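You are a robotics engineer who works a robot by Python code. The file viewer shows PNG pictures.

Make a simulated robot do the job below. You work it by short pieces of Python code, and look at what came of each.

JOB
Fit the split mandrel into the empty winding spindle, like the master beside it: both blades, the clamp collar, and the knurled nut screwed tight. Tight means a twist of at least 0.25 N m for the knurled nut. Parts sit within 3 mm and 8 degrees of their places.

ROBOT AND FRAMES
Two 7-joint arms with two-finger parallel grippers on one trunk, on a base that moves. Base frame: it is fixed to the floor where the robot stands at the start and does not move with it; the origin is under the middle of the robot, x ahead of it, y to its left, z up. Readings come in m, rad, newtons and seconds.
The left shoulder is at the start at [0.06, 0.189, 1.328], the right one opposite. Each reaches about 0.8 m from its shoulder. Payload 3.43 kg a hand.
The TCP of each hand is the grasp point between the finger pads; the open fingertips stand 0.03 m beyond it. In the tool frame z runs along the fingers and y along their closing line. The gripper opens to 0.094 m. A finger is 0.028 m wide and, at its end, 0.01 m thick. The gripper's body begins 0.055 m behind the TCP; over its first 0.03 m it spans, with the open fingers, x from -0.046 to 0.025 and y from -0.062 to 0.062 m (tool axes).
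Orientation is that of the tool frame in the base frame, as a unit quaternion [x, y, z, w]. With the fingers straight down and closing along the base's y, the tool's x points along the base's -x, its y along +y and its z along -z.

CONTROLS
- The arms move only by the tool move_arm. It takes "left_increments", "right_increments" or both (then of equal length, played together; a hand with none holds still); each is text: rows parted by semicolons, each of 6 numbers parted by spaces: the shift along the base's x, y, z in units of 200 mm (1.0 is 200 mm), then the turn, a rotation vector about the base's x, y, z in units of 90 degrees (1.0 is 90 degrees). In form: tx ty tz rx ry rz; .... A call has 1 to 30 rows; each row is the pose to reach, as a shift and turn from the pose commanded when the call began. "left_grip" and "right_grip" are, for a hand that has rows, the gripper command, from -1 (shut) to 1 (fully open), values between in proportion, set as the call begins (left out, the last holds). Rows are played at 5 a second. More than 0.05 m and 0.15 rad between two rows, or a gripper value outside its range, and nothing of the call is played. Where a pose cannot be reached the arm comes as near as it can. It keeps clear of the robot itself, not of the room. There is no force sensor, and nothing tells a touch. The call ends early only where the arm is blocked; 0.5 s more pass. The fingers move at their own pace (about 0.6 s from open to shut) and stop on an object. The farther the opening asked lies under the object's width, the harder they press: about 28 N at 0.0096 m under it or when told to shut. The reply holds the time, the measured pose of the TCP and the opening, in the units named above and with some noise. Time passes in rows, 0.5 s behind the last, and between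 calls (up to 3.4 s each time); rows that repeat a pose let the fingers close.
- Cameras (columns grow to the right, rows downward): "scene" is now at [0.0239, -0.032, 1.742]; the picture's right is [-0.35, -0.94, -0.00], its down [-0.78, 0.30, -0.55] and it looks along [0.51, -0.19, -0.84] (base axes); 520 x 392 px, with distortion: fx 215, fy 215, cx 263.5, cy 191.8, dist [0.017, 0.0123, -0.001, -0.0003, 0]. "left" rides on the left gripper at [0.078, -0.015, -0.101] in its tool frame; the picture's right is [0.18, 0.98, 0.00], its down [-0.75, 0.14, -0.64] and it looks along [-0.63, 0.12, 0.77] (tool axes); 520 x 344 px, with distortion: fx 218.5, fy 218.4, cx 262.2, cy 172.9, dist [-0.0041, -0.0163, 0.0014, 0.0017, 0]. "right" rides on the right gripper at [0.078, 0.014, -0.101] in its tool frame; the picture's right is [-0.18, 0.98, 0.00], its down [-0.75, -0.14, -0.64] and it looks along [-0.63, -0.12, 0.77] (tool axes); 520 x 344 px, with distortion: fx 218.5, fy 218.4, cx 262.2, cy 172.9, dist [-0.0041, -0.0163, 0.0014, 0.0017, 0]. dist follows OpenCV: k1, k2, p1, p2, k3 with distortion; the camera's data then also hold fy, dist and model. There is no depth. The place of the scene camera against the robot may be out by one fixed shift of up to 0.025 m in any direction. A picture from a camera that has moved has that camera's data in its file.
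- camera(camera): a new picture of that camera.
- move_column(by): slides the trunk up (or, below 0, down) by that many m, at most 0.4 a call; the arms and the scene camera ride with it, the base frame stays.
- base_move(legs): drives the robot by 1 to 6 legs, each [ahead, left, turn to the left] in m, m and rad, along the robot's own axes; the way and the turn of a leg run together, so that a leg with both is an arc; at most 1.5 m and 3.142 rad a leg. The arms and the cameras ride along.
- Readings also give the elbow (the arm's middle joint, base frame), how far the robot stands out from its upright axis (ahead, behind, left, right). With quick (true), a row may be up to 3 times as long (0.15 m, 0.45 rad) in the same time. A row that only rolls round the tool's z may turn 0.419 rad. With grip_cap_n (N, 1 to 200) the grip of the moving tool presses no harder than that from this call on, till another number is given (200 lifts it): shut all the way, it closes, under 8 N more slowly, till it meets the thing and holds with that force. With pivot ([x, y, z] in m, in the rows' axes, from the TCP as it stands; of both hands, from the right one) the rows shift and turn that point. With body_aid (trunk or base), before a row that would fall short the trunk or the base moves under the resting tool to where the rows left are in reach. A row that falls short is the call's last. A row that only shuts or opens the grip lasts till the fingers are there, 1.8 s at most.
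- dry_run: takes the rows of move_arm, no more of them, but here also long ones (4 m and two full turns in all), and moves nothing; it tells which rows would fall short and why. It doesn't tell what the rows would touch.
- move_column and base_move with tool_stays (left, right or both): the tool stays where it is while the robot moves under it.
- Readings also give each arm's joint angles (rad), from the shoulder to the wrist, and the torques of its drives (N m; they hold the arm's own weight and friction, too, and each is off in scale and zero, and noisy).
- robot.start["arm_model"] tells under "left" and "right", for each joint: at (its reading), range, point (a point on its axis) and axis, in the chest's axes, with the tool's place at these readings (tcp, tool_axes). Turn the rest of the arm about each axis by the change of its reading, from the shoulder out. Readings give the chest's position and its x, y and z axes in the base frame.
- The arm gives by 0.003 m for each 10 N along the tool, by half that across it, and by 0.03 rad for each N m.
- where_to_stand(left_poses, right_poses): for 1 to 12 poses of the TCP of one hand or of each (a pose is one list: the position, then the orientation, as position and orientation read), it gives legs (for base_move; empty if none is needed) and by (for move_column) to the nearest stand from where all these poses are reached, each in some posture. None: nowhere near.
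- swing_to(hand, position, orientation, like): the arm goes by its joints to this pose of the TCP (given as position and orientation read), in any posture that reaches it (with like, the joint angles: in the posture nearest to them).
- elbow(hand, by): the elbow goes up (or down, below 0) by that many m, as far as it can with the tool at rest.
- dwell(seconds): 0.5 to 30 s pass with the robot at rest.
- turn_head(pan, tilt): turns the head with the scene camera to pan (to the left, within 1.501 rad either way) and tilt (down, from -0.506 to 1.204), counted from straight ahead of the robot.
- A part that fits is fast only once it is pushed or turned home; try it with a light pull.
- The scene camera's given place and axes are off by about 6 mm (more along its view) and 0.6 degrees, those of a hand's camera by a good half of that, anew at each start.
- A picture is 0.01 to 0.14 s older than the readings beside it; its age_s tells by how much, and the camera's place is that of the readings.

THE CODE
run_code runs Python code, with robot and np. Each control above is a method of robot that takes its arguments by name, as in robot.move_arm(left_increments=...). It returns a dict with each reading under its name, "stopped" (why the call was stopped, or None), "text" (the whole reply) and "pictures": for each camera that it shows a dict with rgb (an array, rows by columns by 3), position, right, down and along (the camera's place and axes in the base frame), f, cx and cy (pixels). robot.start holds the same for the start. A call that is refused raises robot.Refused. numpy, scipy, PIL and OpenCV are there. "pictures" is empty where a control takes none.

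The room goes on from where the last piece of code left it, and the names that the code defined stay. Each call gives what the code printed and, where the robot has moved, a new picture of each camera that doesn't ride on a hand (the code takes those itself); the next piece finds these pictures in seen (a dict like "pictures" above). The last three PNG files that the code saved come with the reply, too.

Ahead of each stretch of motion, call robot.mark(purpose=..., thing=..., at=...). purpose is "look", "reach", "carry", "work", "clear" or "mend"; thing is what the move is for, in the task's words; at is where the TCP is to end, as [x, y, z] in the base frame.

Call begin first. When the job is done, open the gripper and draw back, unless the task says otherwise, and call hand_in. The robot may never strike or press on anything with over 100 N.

Request:
begin()

```text
The code runs in /workdir/runs/start0.
clock: 0.0
left_position: [0.412, 0.0407, 1.0946]
left_orientation: [0.0, 1.0, -0.001, -0.001]
left_finger_gap: 0.094
left_joint angles: [-0.4, 0.552, 0.386, 1.756, 0.0, 0.447, 0.4]
left_joint torques: [-0.76, -9.84, -8.54, -1.96, 0.0, 0.17, -0.13]
left_elbow: [0.2726, 0.1015, 1.5319]
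right_position: [0.3155, -0.2687, 1.1252]
right_orientation: [0.0, 1.0, 0.001, -0.001]
right_finger_gap: 0.0939
right_joint angles: [0.3, 0.241, 0.433, 2.213, 0.0, 0.253, -0.3]
right_joint torques: [-0.46, -7.76, -5.75, -2.67, -0.11, -0.06, 0.02]
right_elbow: [0.2194, -0.2375, 1.5822]
trunk travel left (down, up): [-0.9, 0.09]
robot x, y, heading: [-0.0014, -0.0, -0.001]
stands out: [0.464, 0.23, 0.274, 0.33]
chest position: [0.0016, -0.0013, 1.3268]
chest axes: [[1.0, 0.0, -0.0014], [0.0, 1.0, 0.0007], [0.0014, -0.0007, 1.0]]
head pan, tilt: [-0.361, 0.991]
at 0 s; pictures: scene
```

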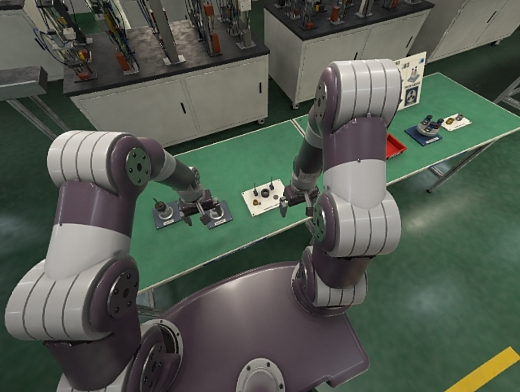

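```python
from PIL import Image
import cv2, json
print(robot.start.keys())
def save(p,name,scale=2):
    im=Image.fromarray(p['rgb']); im=im.resize((im.width*scale,im.height*scale),Image.LANCZOS); im.save(name)
P={}
for c in ['left','right','scene']:
    r=robot.camera(camera=c)
    p=r['pictures'][c]; P[c+'0']=p
    print(c,{k:v for k,v in p.items() if k!='rgb'})
    save(p,c+'0.png',2 if c!='scene' else 3)
print(r['text'])
print(robot.start['arm_model'])
```

```text
dict_keys(['stopped', 'text', 'clock', 'left_position', 'left_orientation', 'left_finger_gap', 'left_joint angles', 'left_joint torques', 'left_elbow', 'right_position', 'right_orientation', 'right_finger_gap', 'right_joint angles', 'right_joint torques', 'right_elbow', 'trunk travel left (down, up)', 'robot x, y, heading', 'stands out', 'chest position', 'chest axes', 'head pan, tilt', 'pictures', 'arm_model'])
left {'position': array([0.3348, 0.0252, 1.195 ]), 'right': array([-1.829e-01,  9.831e-01,  7.000e-04]), 'down': array([0.7541, 0.1398, 0.6417]), 'along': array([ 0.6308,  0.1179, -0.7669]), 'f': 218.5, 'cx': 262.2, 'cy': 172.9, 'fy': 218.4, 'dist': array([-0.0041, -0.0163,  0.0014,  0.0017,  0.    ]), 'model': 'radial', 'age_s': 0.096}
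right {'position': array([ 0.238 , -0.2537,  1.2262]), 'right': array([1.834e-01, 9.830e-01, 3.000e-04]), 'down': array([ 0.7557, -0.1412,  0.6396]), 'along': array([ 0.6287, -0.1171, -0.7688]), 'f': 218.5, 'cx': 262.2, 'cy': 172.9, 'fy': 218.4, 'dist': array([-0.0041, -0.0163,  0.0014,  0.0017,  0.    ]), 'model': 'radial', 'age_s': 0.087}
scene {'position': array([ 0.0239, -0.032 ,  1.742 ]), 'right': array([-3.532e-01, -9.356e-01, -2.000e-04]), 'down': array([-0.7838,  0.2959, -0.546 ]), 'along': array([ 0.5109, -0.1927, -0.8378]), 'f': 215.0, 'cx': 263.5, 'cy': 191.8, 'fy': 215.0, 'dist': array([ 0.017 ,  0.0123, -0.001 , -0.0003,  0.    ]), 'model': 'radial', 'age_s': 0.107}
taken
{'left': {'at': [-0.39898, 0.55205, 0.38554, 1.75615, -0.00052, 0.44733, 0.39933], 'range': [[-2.25147, 2.25147], [-0.31416, 2.70526], [-0.45379, 1.65806], [0.03491, 2.56563], [-2.86234, 2.86234], [-2.00713, 0.95993], [-3.00197, 3.00197]], 'point': [[0.0582, 0.1897, -0.0996], [0.0581, 0.1898, 0.0004], [0.1346, 0.1575, 0.1357], [0.2714, 0.0999, 0.2019], [0.3348, 0.0732, 0.139], [0.4084, 0.0421, -0.0267], [0.4086, 0.0421, -0.0967]], 'axis': [[-0.0014, 0.0007, 1.0], [0.3884, 0.9215, -0.0001], [0.3884, 0.9215, -0.0001], [0.3884, 0.9215, -0.0001], [-0.4002, 0.1688, 0.9007], [0.3888, 0.9213, 0.0001], [-0.0019, 0.0007, 1.0]], 'slides': [False, False, False, False, False, False, False], 'tcp': [0.4088, 0.042, -0.2317], 'tool_axes': [[-1.0, 0.0001, -0.0019], [0.0001, 1.0, -0.0007], [0.0019, -0.0007, -1.0]]}, 'right': {'at': [0.30002, 0.24173, 0.43354, 2.21325, 0.00035, 0.25272, -0.30055], 'range': [[-2.25147, 2.25147], [-0.31416, 2.70526], [-0.45379, 1.65806], [0.03491, 2.56563], [-2.86234, 2.86234], [-2.00713, 0.95993], [-3.00197, 3.00197]], 'point': [[0.0582, -0.1879, -0.0994], [0.0581, -0.1879,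 0.0006], [0.0942, -0.199, 0.1548], [0.2147, -0.2363, 0.2573], [0.2676, -0.2526, 0.1822], [0.3118, -0.2664, 0.0043], [0.312, -0.2664, -0.0657]], 'axis': [[0.0014, -0.0007, -1.0], [0.2956, 0.9553, -0.0003], [0.2956, 0.9553, -0.0003], [0.2956, 0.9553, -0.0003], [0.2406, -0.0747, -0.9677], [0.2959, 0.9552, -0.0002], [0.0018, -0.0007, -1.0]], 'slides': [False, False, False, False, False, False, False], 'tcp': [0.3122, -0.2665, -0.2007], 'tool_axes': [[-1.0, -0.0002, -0.0018], [-0.0002, 1.0, -0.0007], [0.0018, -0.0007, -1.0]]}}
at 0 s; pictures: left0.png, right0.png, scene0.png
```

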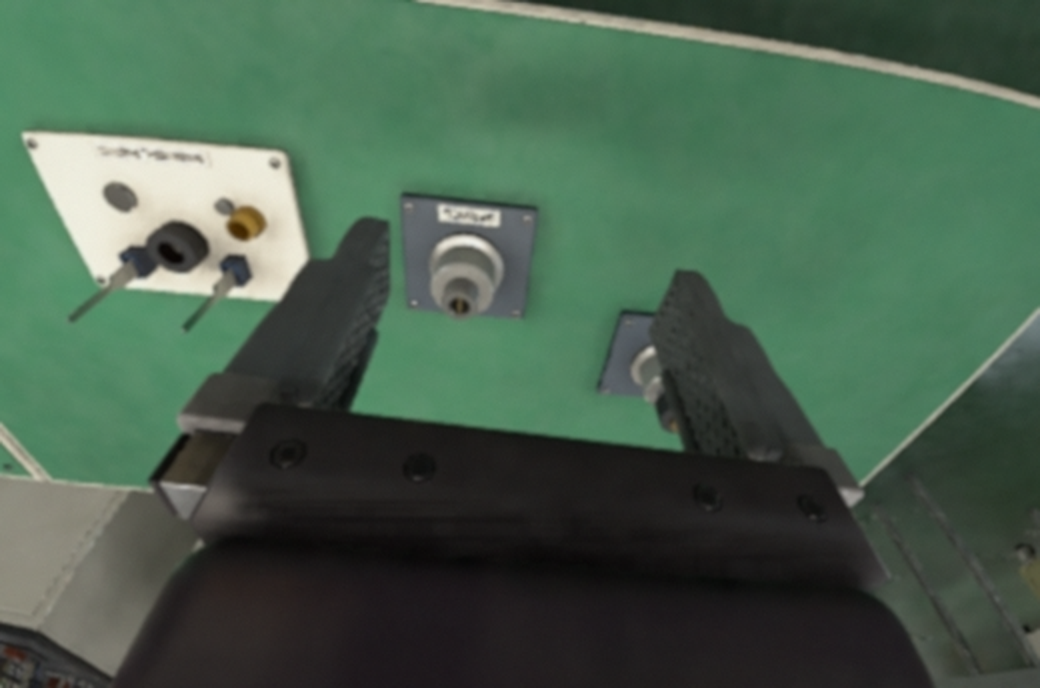

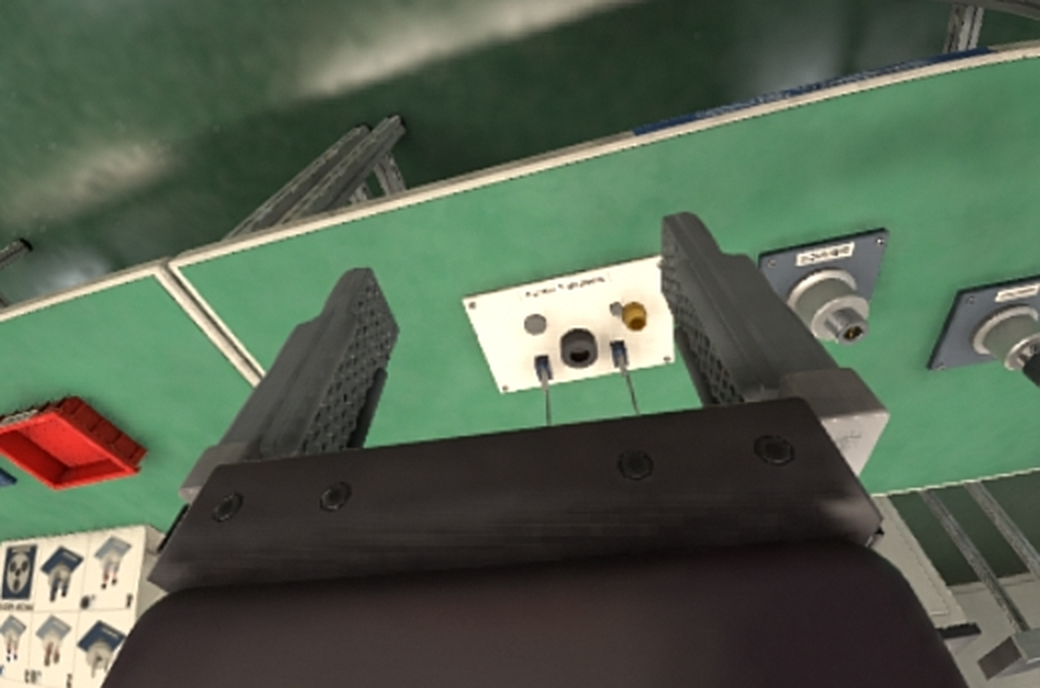

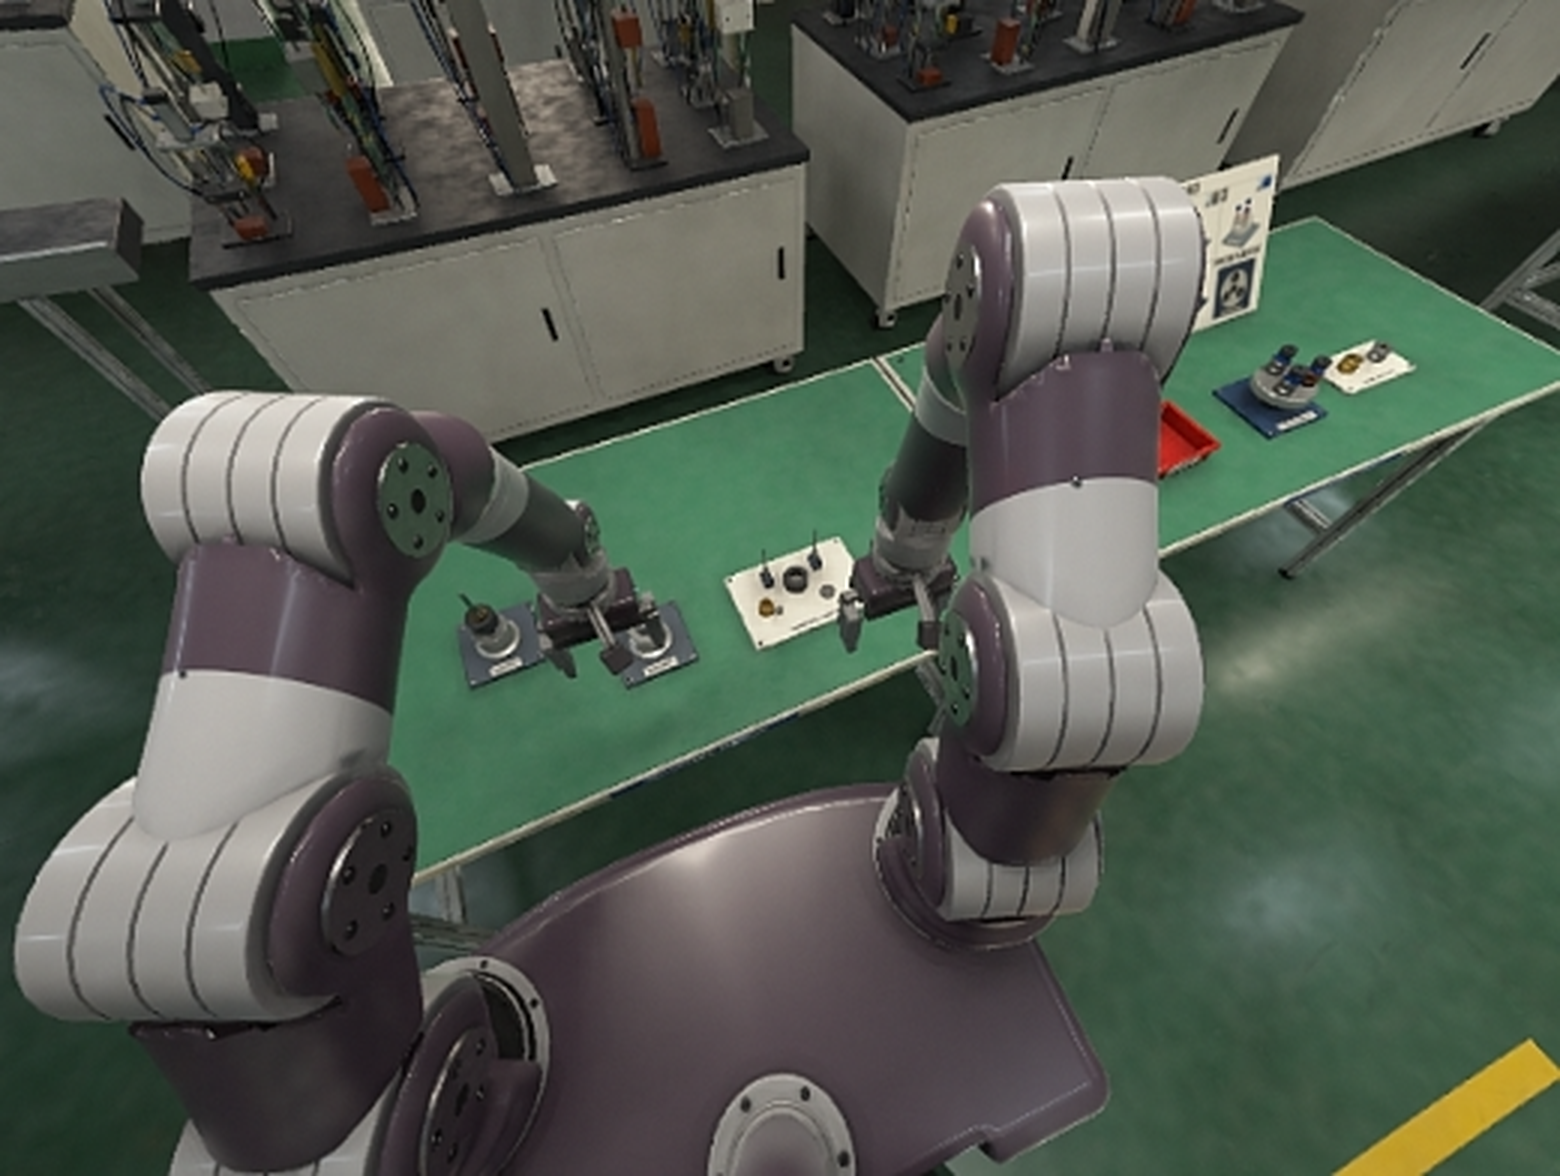

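```python
def crop(p,box,name,scale=8):
    im=Image.fromarray(p['rgb']).crop(box); im=im.resize((im.width*scale,im.height*scale),Image.BICUBIC); im.save(name); return im
crop(P['left0'],(0,55,280,180),'a.png',5)
crop(P['right0'],(220,100,520,220),'b.png',5)
crop(P['scene0'],(140,165,300,240),'c.png',9)
```

```text
at 0 s; pictures: a.png, b.png, c.png
```

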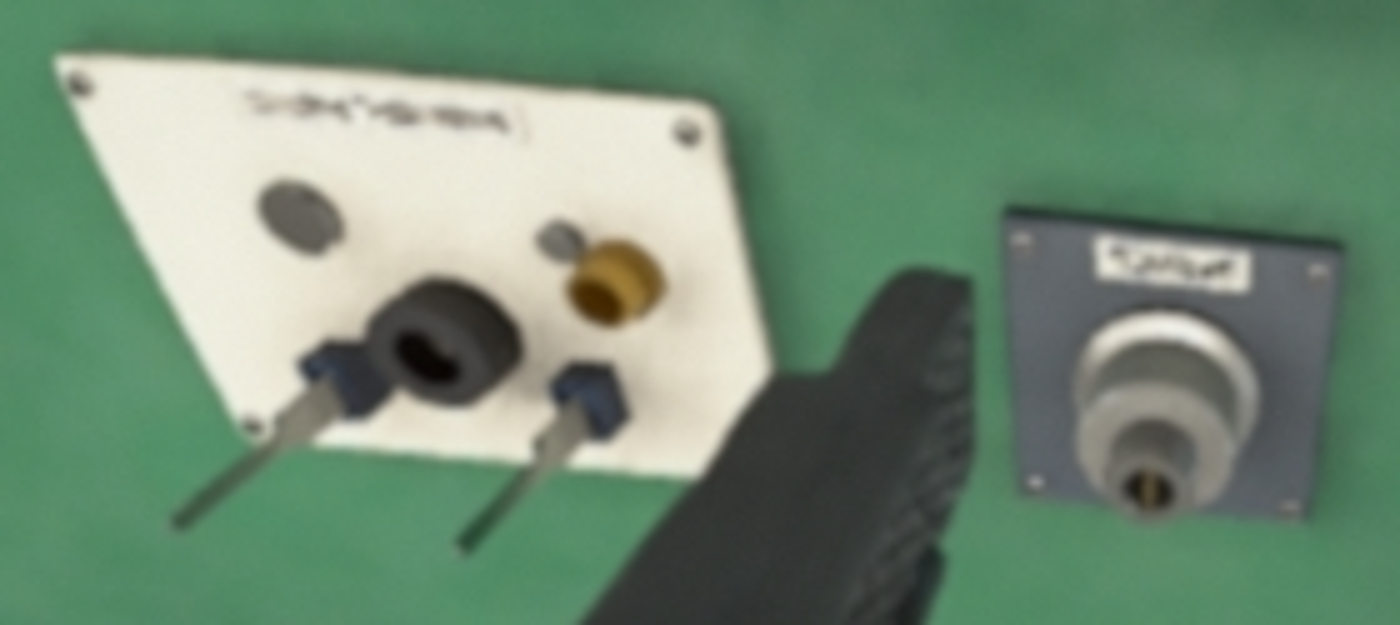

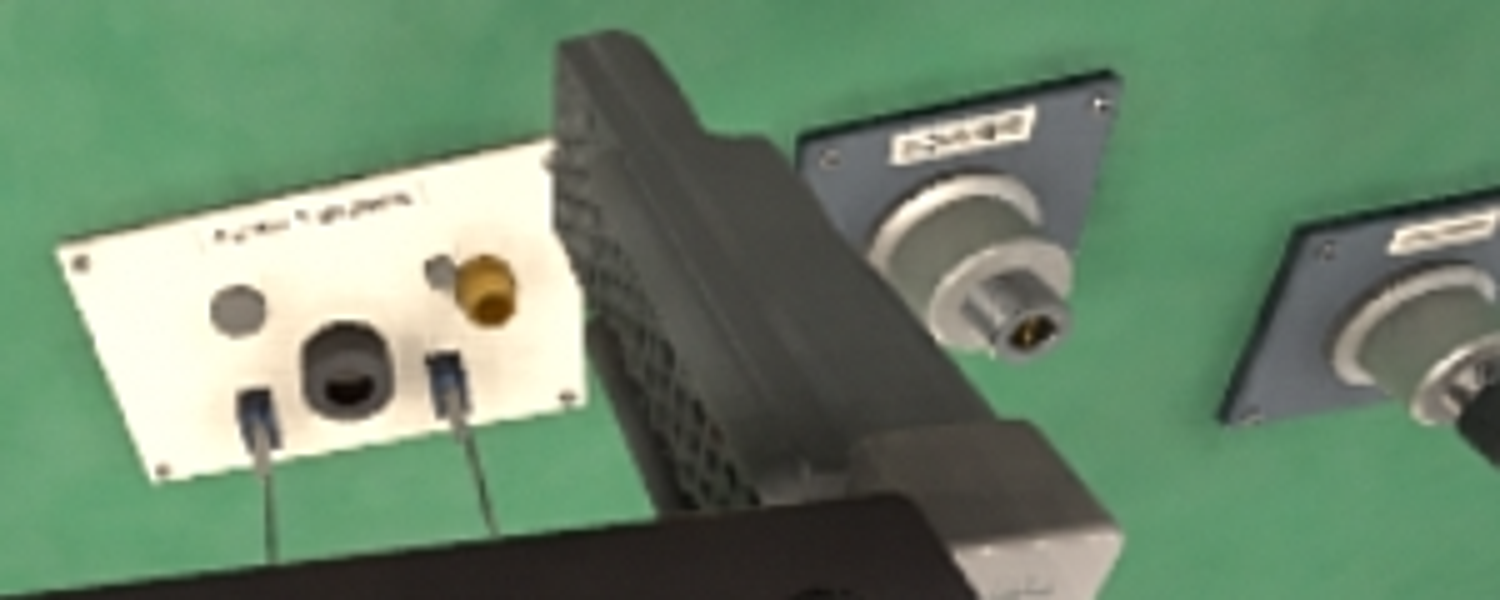

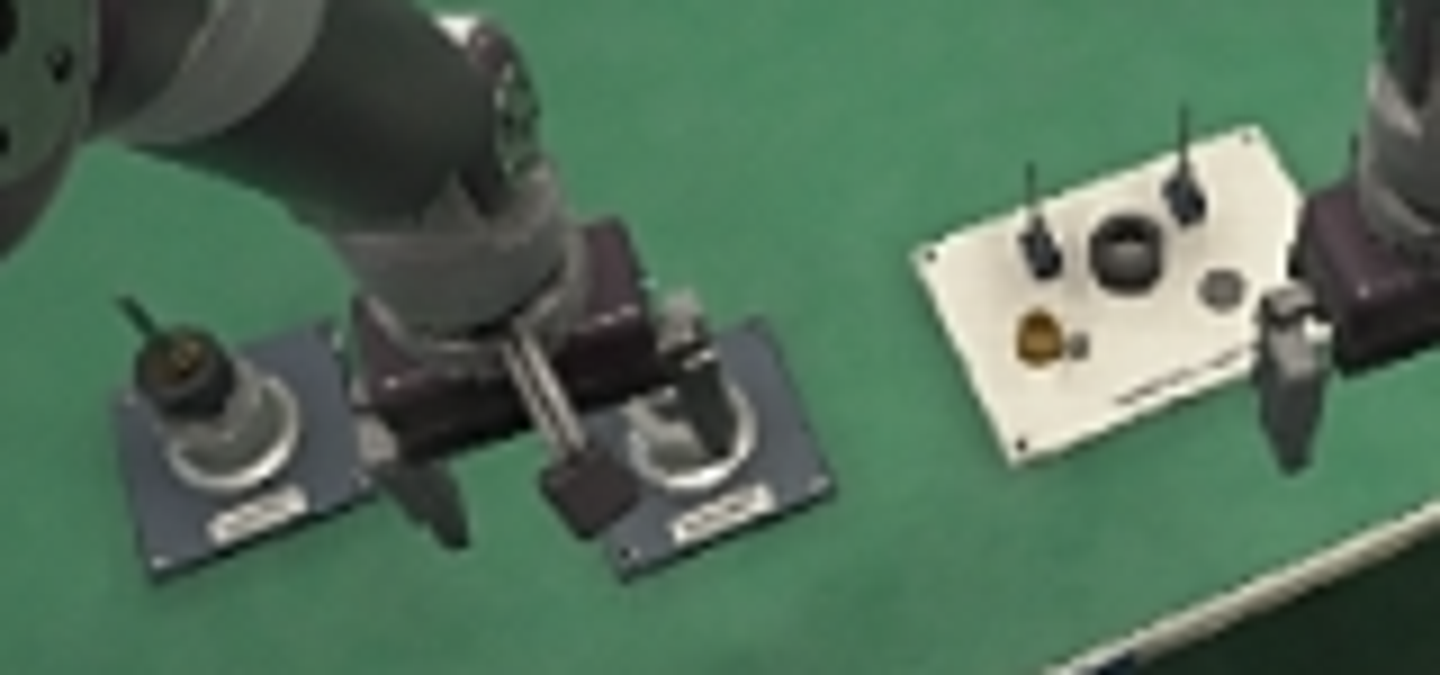

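```python
from scipy.spatial.transform import Rotation as Rot
from scipy.optimize import least_squares
np.set_printoptions(precision=4,suppress=True,linewidth=160)
def Kof(p): return np.array([[p['f'],0,p['cx']],[0,p.get('fy',p['f']),p['cy']],[0,0,1.]])
def Rof(p):
    M=np.array([p['right'],p['down'],p['along']]).T
    U,S,Vt=np.linalg.svd(M); return U@Vt
def ray(p,uv):
    n=cv2.undistortPoints(np.array([[uv]],float),Kof(p),np.array(p['dist'],float))[0,0]
    d=Rof(p)@np.array([n[0],n[1],1.]); return np.array(p['position']),d/np.linalg.norm(d)
def proj(p,X):
    X=np.atleast_2d(np.array(X,float)); Xc=(X-np.array(p['position']))@Rof(p)
    uv,_=cv2.projectPoints(Xc.reshape(-1,1,3),np.zeros(3),np.zeros(3),Kof(p),np.array(p['dist'],float))
    return uv.reshape(-1,2)
def tri(obs):
    A=np.zeros((3,3));b=np.zeros(3);rs=[]
    for p,uv in obs:
        o,d=ray(p,uv);M=np.eye(3)-np.outer(d,d);A+=M;b+=M@o;rs.append((o,M))
    X=np.linalg.solve(A,b);return X,np.array([np.linalg.norm(M@(X-o)) for o,M in rs])
def onz(p,uv,z):
    o,d=ray(p,uv);return o+d*(z-o[2])/d[2]
def cp(o,s): return lambda x,y:(o[0]+(x+.5)/s-.5,o[1]+(y+.5)/s-.5)
L=cp((0,55),5);R=cp((220,100),5);S=cp((140,165),9)
l,r,s=P['left0'],P['right0'],P['scene0']
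pts={'scr_nr':[(l,L(80,85)),(r,R(80,263))],
'scr_nl':[(l,L(686,131)),(r,R(550,157)),(s,S(1021,444))],
'scr_fr':[(l,L(252,425)),(r,R(162,470)),(s,S(1247,139))],
'scr_fl':[(r,R(567,398)),(s,S(930,256))],
'spindle':[(l,L(1148,490)),(r,R(1033,330))],
'sp_scr1':[(l,L(1020,240)),(r,R(829,159))],
'sp_scr2':[(l,L(1319,270)),(r,R(1101,104)),(s,S(628,557))],
'bladeL':[(l,L(462,548)),(s,S(1031,165))],
'bladeR':[(l,L(177,524)),(s,S(1184,105))],
'nut':[(l,L(428,358)),(r,R(348,385)),(s,S(1127,243))],
'collar':[(l,L(596,303)),(r,R(492,309)),(s,S(1039,335))],
'disc':[(l,L(300,216)),(r,R(238,311)),(s,S(1221,290))],
'disc2':[(l,L(560,241)),(r,R(441,271)),(s,S(1077,347))],
'holdL':[(l,L(583,400)),(r,R(450,388))],
'holdR':[(l,L(335,378)),(r,R(258,426))],
}
for k,v in pts.items():
    X,e=tri(v);print(k,X,e, tri(v[:2])[0])
```

```text
scr_nr [ 0.4977 -0.3622  0.8237] [0.0002 0.0002] [ 0.4977 -0.3622  0.8237]
scr_nl [ 0.4831 -0.1555  0.8234] [0.002  0.002  0.0037] [ 0.4825 -0.1575  0.8234]
scr_fr [ 0.6264 -0.3473  0.8275] [0.0018 0.0055 0.0065] [ 0.6324 -0.3543  0.8225]
scr_fl [ 0.6209 -0.1452  0.8178] [0.003 0.003] [ 0.6209 -0.1452  0.8178]
spindle [0.5481 0.0093 0.8953] [0. 0.] [0.5481 0.0093 0.8953]
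sp_scr1 [ 0.4989 -0.0469  0.83  ] [0.0006 0.0006] [ 0.4989 -0.0469  0.83  ]
sp_scr2 [0.4916 0.0566 0.8292] [0.0009 0.0016 0.0008] [0.4916 0.0562 0.8299]
bladeL [ 0.5805 -0.1949  0.9316] [0.0009 0.0009] [ 0.5805 -0.1949  0.9316]
bladeR [ 0.5876 -0.283   0.9317] [0.0001 0.0001] [ 0.5876 -0.283   0.9317]
nut [ 0.5701 -0.2494  0.847 ] [0.0019 0.0034 0.005 ] [ 0.572  -0.2528  0.8455]
collar [ 0.5357 -0.1841  0.8471] [0.003  0.0037 0.0065] [ 0.539  -0.1869  0.8465]
disc [ 0.5325 -0.2925  0.8289] [0.0016 0.0045 0.006 ] [ 0.5345 -0.2973  0.8261]
disc2 [ 0.5268 -0.203   0.8291] [0.0017 0.0025 0.004 ] [ 0.5275 -0.2053  0.8286]
holdL [ 0.5866 -0.2059  0.8389] [0.001 0.001] [ 0.5866 -0.2059  0.8389]
holdR [ 0.5937 -0.2978  0.8386] [0.0015 0.0015] [ 0.5937 -0.2978  0.8386]
at 0 s; pictures: none, as the robot has not moved
```

```python
print('master flange',onz(s,S(233,432),0.835),'spindle flange',onz(s,S(690,432),0.835))
print('master flange R',onz(r,R(1415,335),0.835))
print('master screws',onz(r,R(1326,250),0.83),onz(r,R(1252,416),0.83),onz(s,S(160,562),0.83),onz(s,S(360,483),0.83))
print('spindle screws',[onz(l,L(*a),0.83) for a in [(1020,240),(1319,270),(1034,484),(1290,506)]])
m=onz(s,S(233,432),0.835)
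for z in [0.9,0.92,0.95,0.98,1.0]: print(z,onz(s,S(185,358),z),onz(s,S(122,300),z))
crop(P['left0'],(280,140,380,230),'a.png',10)
crop(P['right0'],(400,110,520,200),'b.png',10)
crop(P['scene0'],(145,190,195,235),'c.png',20)
```

```text
master flange [0.6308 0.2335 0.835 ] spindle flange [0.5463 0.0102 0.835 ]
master flange R [0.6409 0.2414 0.835 ]
master screws [0.5854 0.1803 0.83  ] [0.6874 0.1874 0.83  ] [0.5715 0.278  0.83  ] [0.5805 0.1774 0.83  ]
spindle screws [array([ 0.4983, -0.0467,  0.83  ]), array([0.4903, 0.0565, 0.83  ]), array([ 0.5999, -0.0396,  0.83  ]), array([0.5919, 0.0637, 0.83  ])]
0.9 [0.638  0.2316 0.9   ] [0.684  0.2575 0.9   ]
0.92 [0.6235 0.2254 0.92  ] [0.6683 0.2506 0.92  ]
0.95 [0.6016 0.216  0.95  ] [0.6448 0.2403 0.95  ]
0.98 [0.5797 0.2066 0.98  ] [0.6213 0.23   0.98  ]
1.0 [0.5651 0.2003 1.    ] [0.6056 0.2231 1.    ]
at 0 s; pictures: a.png, b.png, c.png
```

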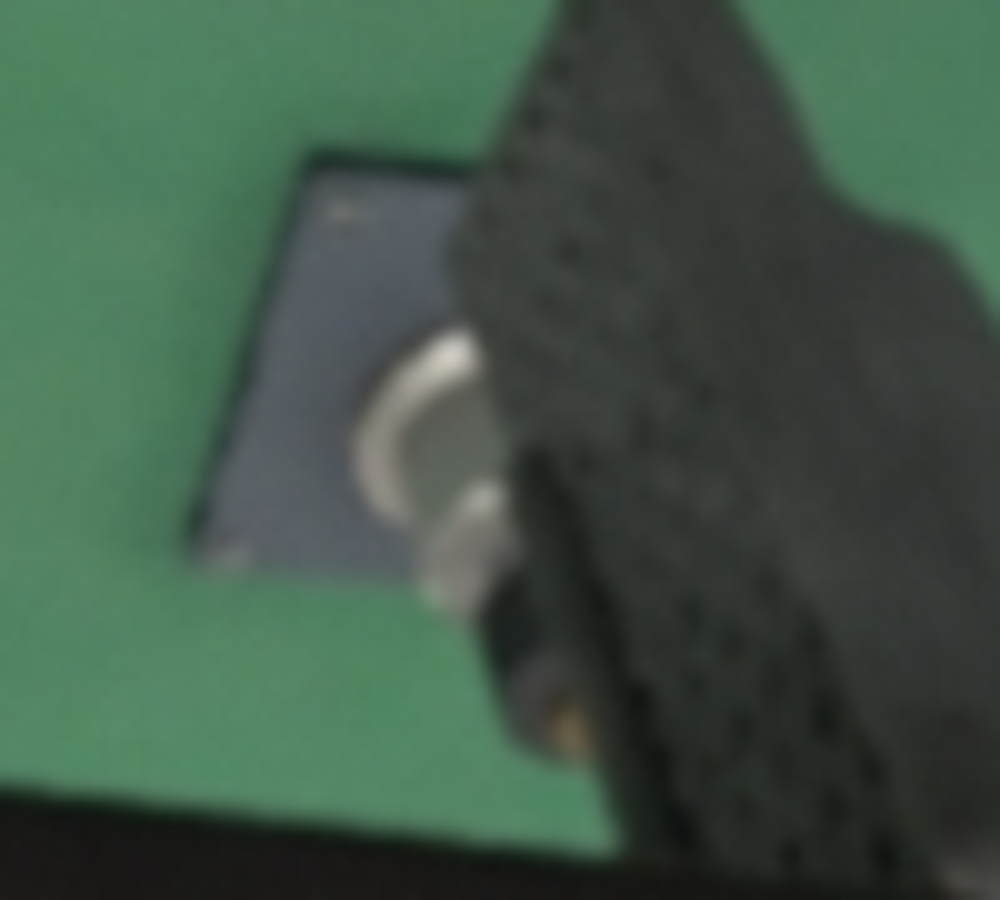

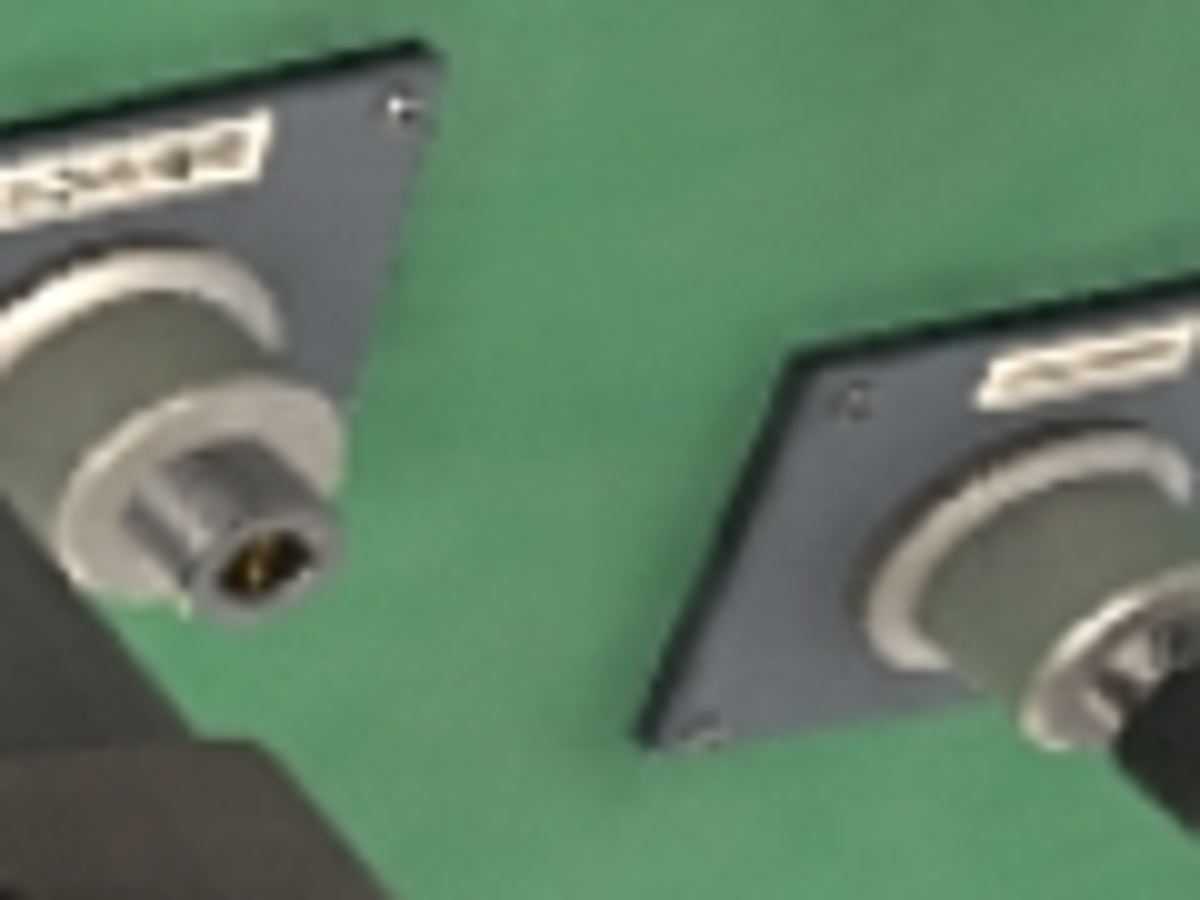

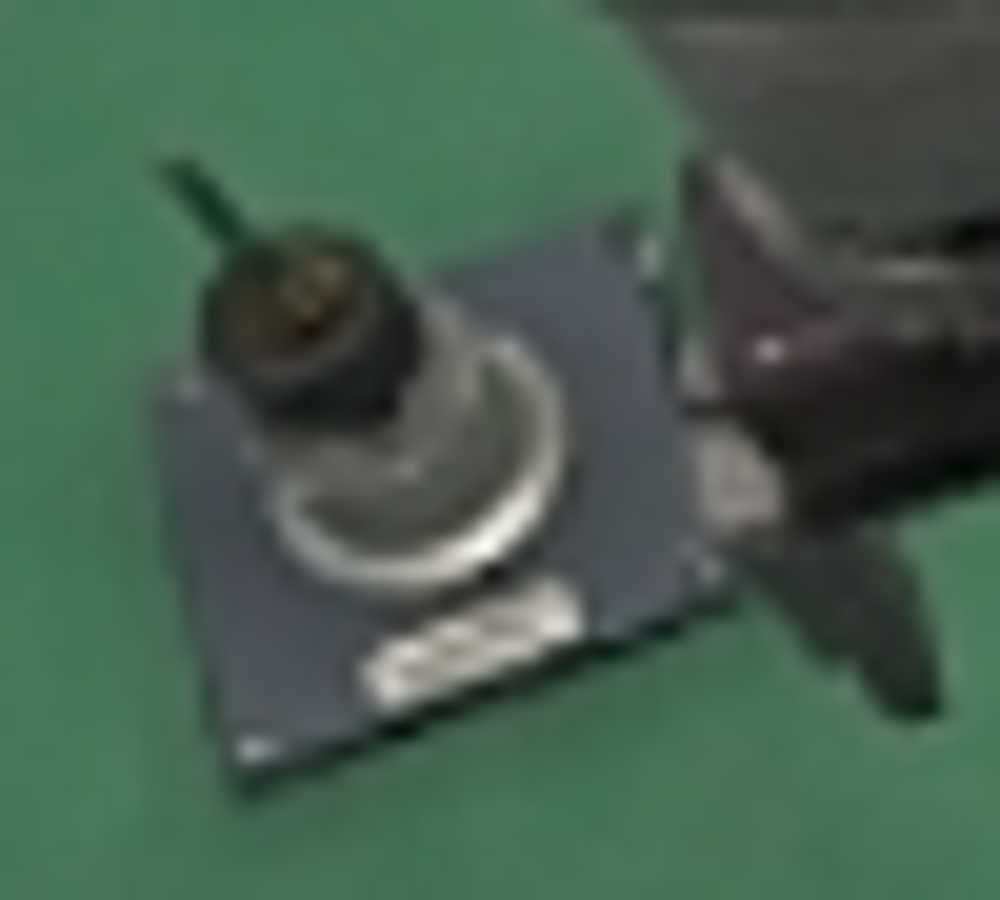

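```python
r1=robot.camera(camera='right'); print(r1.keys())
ps=[robot.camera(camera='right')['pictures']['right'] for i in range(4)]
for p in ps: print(p['position'],p['along'],p['age_s'],np.abs(p['rgb'].astype(float)-ps[0]['rgb']).mean())
DOWN=Rot.from_quat([0,1,0,0])
def ori(yaw=0,pitch=0,roll=0): # deg; pitch>0: fingers swing ahead; roll about heading axis
    return Rot.from_euler('z',yaw,degrees=True)*Rot.from_euler('x',roll,degrees=True)*Rot.from_euler('y',-pitch,degrees=True)*DOWN
cmd={h:[np.array(robot.start[h+'_position']),DOWN] for h in ['left','right']}
last=dict(robot.start)
def smooth(n):
    t=np.arange(1,n+1)/n; return 0.5*(t*t*(3-2*t))+0.5*t
def path(h,way,n=None,step=0.035,ang=0.11,nmin=2):
    """way: list of (pos,Rot); returns list of poses along a rounded polyline"""
    ps=[cmd[h][0]]+[np.array(w[0],float) for w in way]; Rs=[cmd[h][1]]+[w[1] for w in way]
    c=[max(np.linalg.norm(ps[i+1]-ps[i])/step,(Rs[i+1]*Rs[i].inv()).magnitude()/ang,1e-6) for i in range(len(way))]
    cum=np.r_[0,np.cumsum(c)]
    if n is None: n=max(nmin,int(np.ceil(cum[-1]*1.05)))
    out=[]
    for u in smooth(n)*cum[-1]:
        i=min(max(np.searchsorted(cum,u)-1,0),len(way)-1); f=(u-cum[i])/c[i]
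        out.append((ps[i]+f*(ps[i+1]-ps[i]),Rot.from_rotvec(f*(Rs[i+1]*Rs[i].inv()).as_rotvec())*Rs[i]))
    return out
def rows(h,poses):
    p0,R0=cmd[h]; out=[]
    for p,Rr in poses:
        v=np.r_[(p-p0)/0.2,(Rr*R0.inv()).as_rotvec()/(np.pi/2)]
        out.append(' '.join('%.5f'%x for x in v))
    return '; '.join(out)
def status(r,h):
    p=np.array(r[h+'_position']);Rm=Rot.from_quat(r[h+'_orientation'])
    print(h,'pos',p,'err mm',(p-cmd[h][0])*1000,'rot err deg',np.degrees((Rm*cmd[h][1].inv()).as_rotvec()),'gap',r[h+'_finger_gap'])
    print('   q',r[h+'_joint angles'],'tq',r[h+'_joint torques'])
def play(left=None,right=None,quiet=False,**kw):
    global last
    a={}
    if left: a['left_increments']=rows('left',left)
    if right: a['right_increments']=rows('right',right)
    r=robot.move_arm(**a,**kw); last=r
    for h,w in (('left',left),('right',right)):
        if w:
            cmd[h]=[np.array(w[-1][0]),w[-1][1]]
            if not quiet: status(r,h)
    if r['stopped']: print('STOPPED',r['stopped']); print(r['text'])
    return r
def dry(left=None,right=None):
    a={}
    if left: a['left_increments']=rows('left',left)
    if right: a['right_increments']=rows('right',right)
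    print(robot.dry_run(**a)['text'])
Lgoal=([0.545,0.19,0.985],ori(-35,45))
lp=path('left',[([0.47,0.14,1.06],ori(-15,20)),Lgoal],n=12)
rp=path('right',[([0.53,-0.225,1.02],ori(4))],n=12)
dry(left=lp,right=rp)
# predicted view
def campose(h,pos,Rr):
    sg=1 if h=='right' else -1
    base=P[h+'0']; R0=Rot.from_quat(robot.start[h+'_orientation']); p0=np.array(robot.start[h+'_position'])
    D=(Rr*R0.inv()).as_matrix(); q=dict(base)
    q['position']=np.array(pos)+D@(base['position']-p0)
    for k in ['right','down','along']: q[k]=D@base[k]
    return q
c=campose('left',*Lgoal);print(c['position'],proj(c,[[0.633,0.235,0.89],[0.633,0.235,0.97],[0.548,0.009,0.895],[0.548,0.009,0.97]]))
```

```text
dict_keys(['stopped', 'text', 'taken', 'pictures'])
[ 0.238  -0.2537  1.2262] [ 0.6287 -0.1171 -0.7688] 0.087 0.0
[ 0.238  -0.2537  1.2262] [ 0.6287 -0.1171 -0.7688] 0.087 0.9118943798449612
[ 0.238  -0.2537  1.2262] [ 0.6287 -0.1171 -0.7688] 0.087 1.2082457513416816
[ 0.238  -0.2537  1.2262] [ 0.6287 -0.1171 -0.7688] 0.087 5.243276684555754
every row is in reach
[0.4331 0.2492 1.0011] [[367.3926  80.2462]
 [359.9728 169.2075]
 [122.1011  71.8392]
 [107.4304 142.1446]]
at 0 s; pictures: scene
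```

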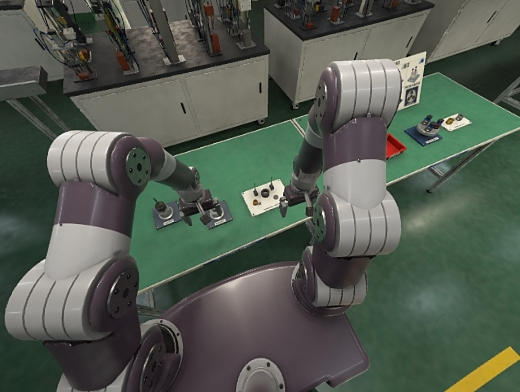

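```python
def shot(c,n=6):
    ps=[robot.camera(camera=c)['pictures'][c] for i in range(n)]
    p=dict(ps[0]); p['f32']=np.mean([q['rgb'].astype(np.float32) for q in ps],0); p['rgb']=np.clip(p['f32']+.5,0,255).astype(np.uint8)
    if c in cmd:
        p['tcp']=np.array(last[c+'_position']);p['quat']=np.array(last[c+'_orientation']);p['cmd']=(cmd[c][0].copy(),cmd[c][1]);p['gap']=last[c+'_finger_gap']
    return p
for c in ['left','right','scene']: P[c+'0']=shot(c)
Lgoal=([0.578,0.191,0.975],ori(-35,45))
lp=path('left',[([0.48,0.13,1.06],ori(-15,20)),Lgoal],n=12)
rp=path('right',[([0.53,-0.225,1.02],ori(4))],n=12)
robot.mark(purpose='reach',thing='first blade',at=[0.53,-0.225,1.02])
r=play(left=lp,right=rp,left_grip=-0.95)
P['l1']=shot('left');P['r1']=shot('right')
save(P['l1'],'a.png',3);save(P['r1'],'b.png',3)
```

```text
left pos [0.5767 0.1902 0.9747] err mm [-1.3 -0.8 -0.3] rot err deg [ 0.0819 -0.1455  0.0361] gap 0.0026
   q [0.211, 0.67, 1.466, 0.356, 1.496, 0.546, -2.135] tq [-1.16, -10.93, -8.24, -2.95, 0.29, 0.39, -0.05]
right pos [ 0.5294 -0.2223  1.0206] err mm [-0.6  2.7  0.6] rot err deg [ 0.1066  0.2331 -0.2161] gap 0.0939
   q [0.075, 1.021, 0.047, 1.491, 0.002, 0.583, -0.145] tq [-0.04, -14.57, -7.93, -4.01, -0.06, -0.03, 0.04]
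at 4 s; pictures: scene, a.png, b.png
```

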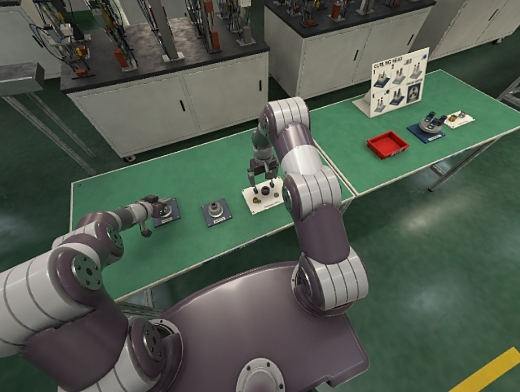

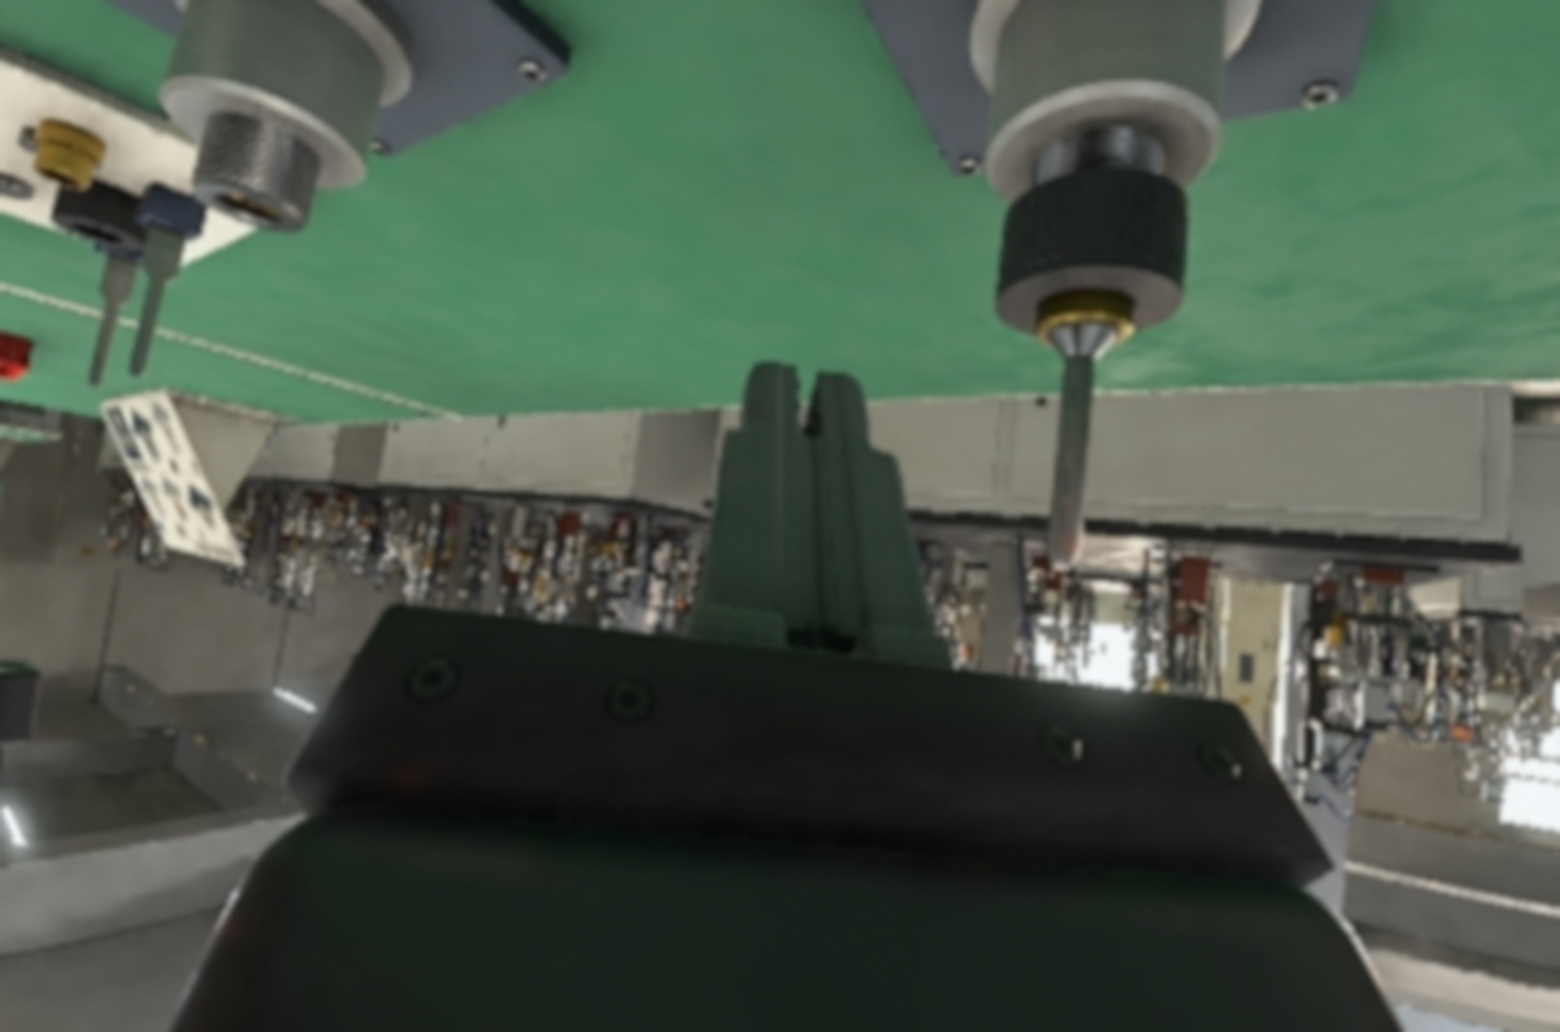

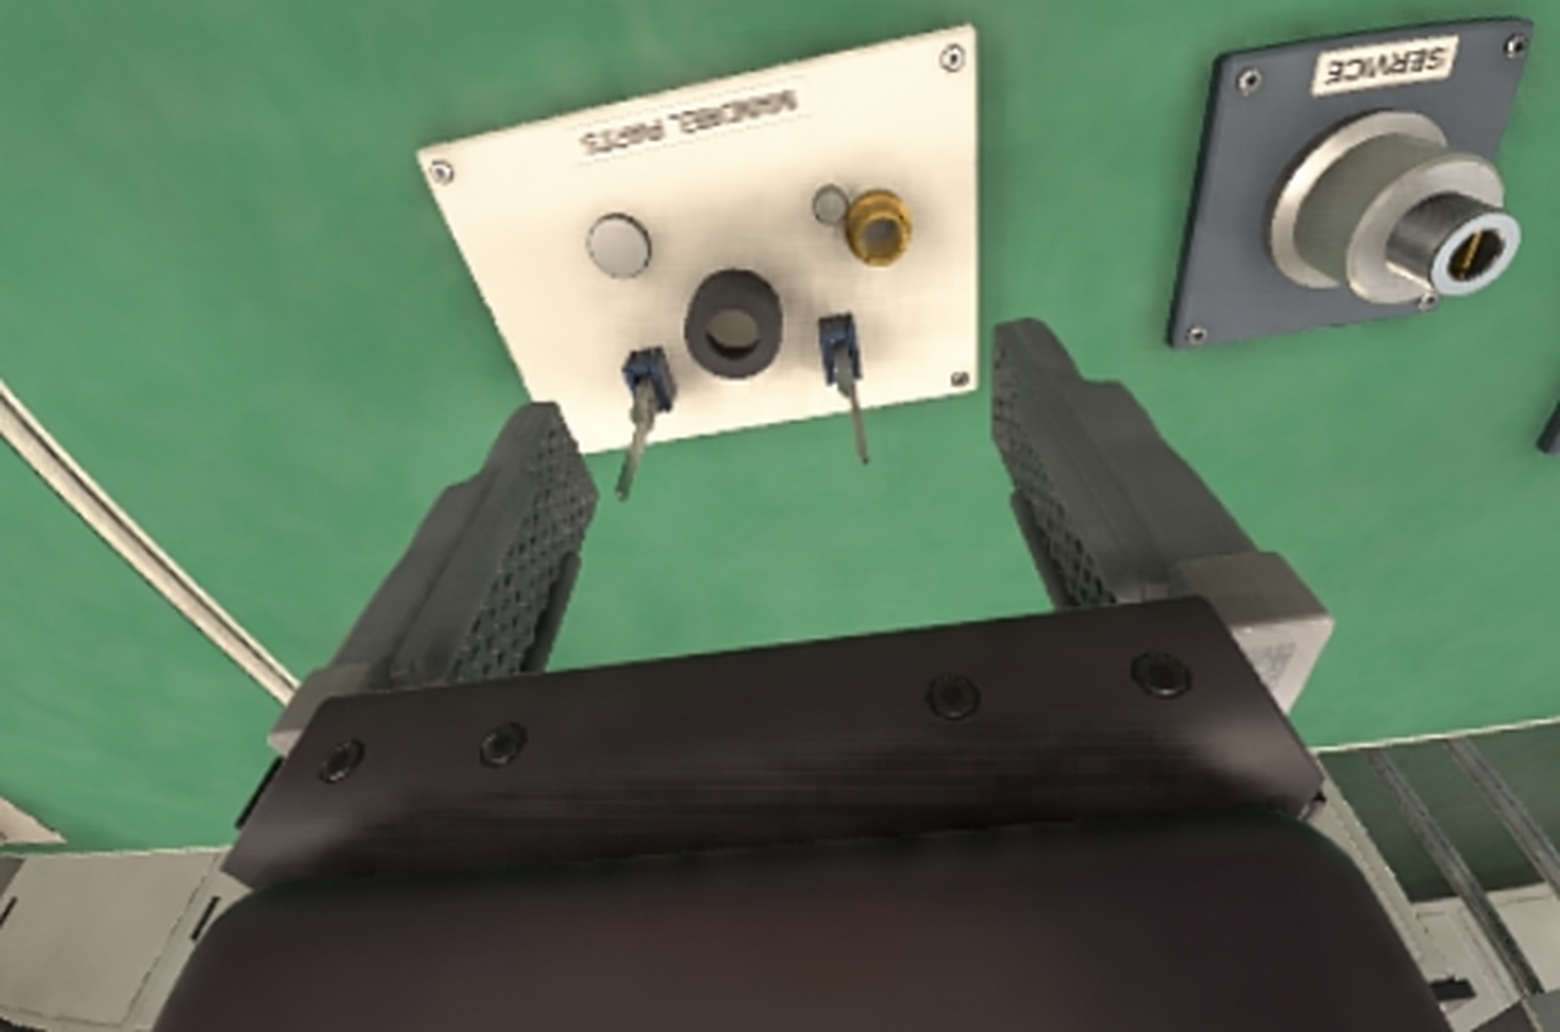

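```python
crop(P['l1'],(320,10,420,200),'a.png',7)
crop(P['l1'],(0,10,140,140),'b.png',10)
crop(P['r1'],(185,50,315,175),'c.png',10)
print(P['l1']['age_s'],P['r1']['age_s'])
```

```text
0.095 0.086
at 4 s; pictures: a.png, b.png, c.png
```

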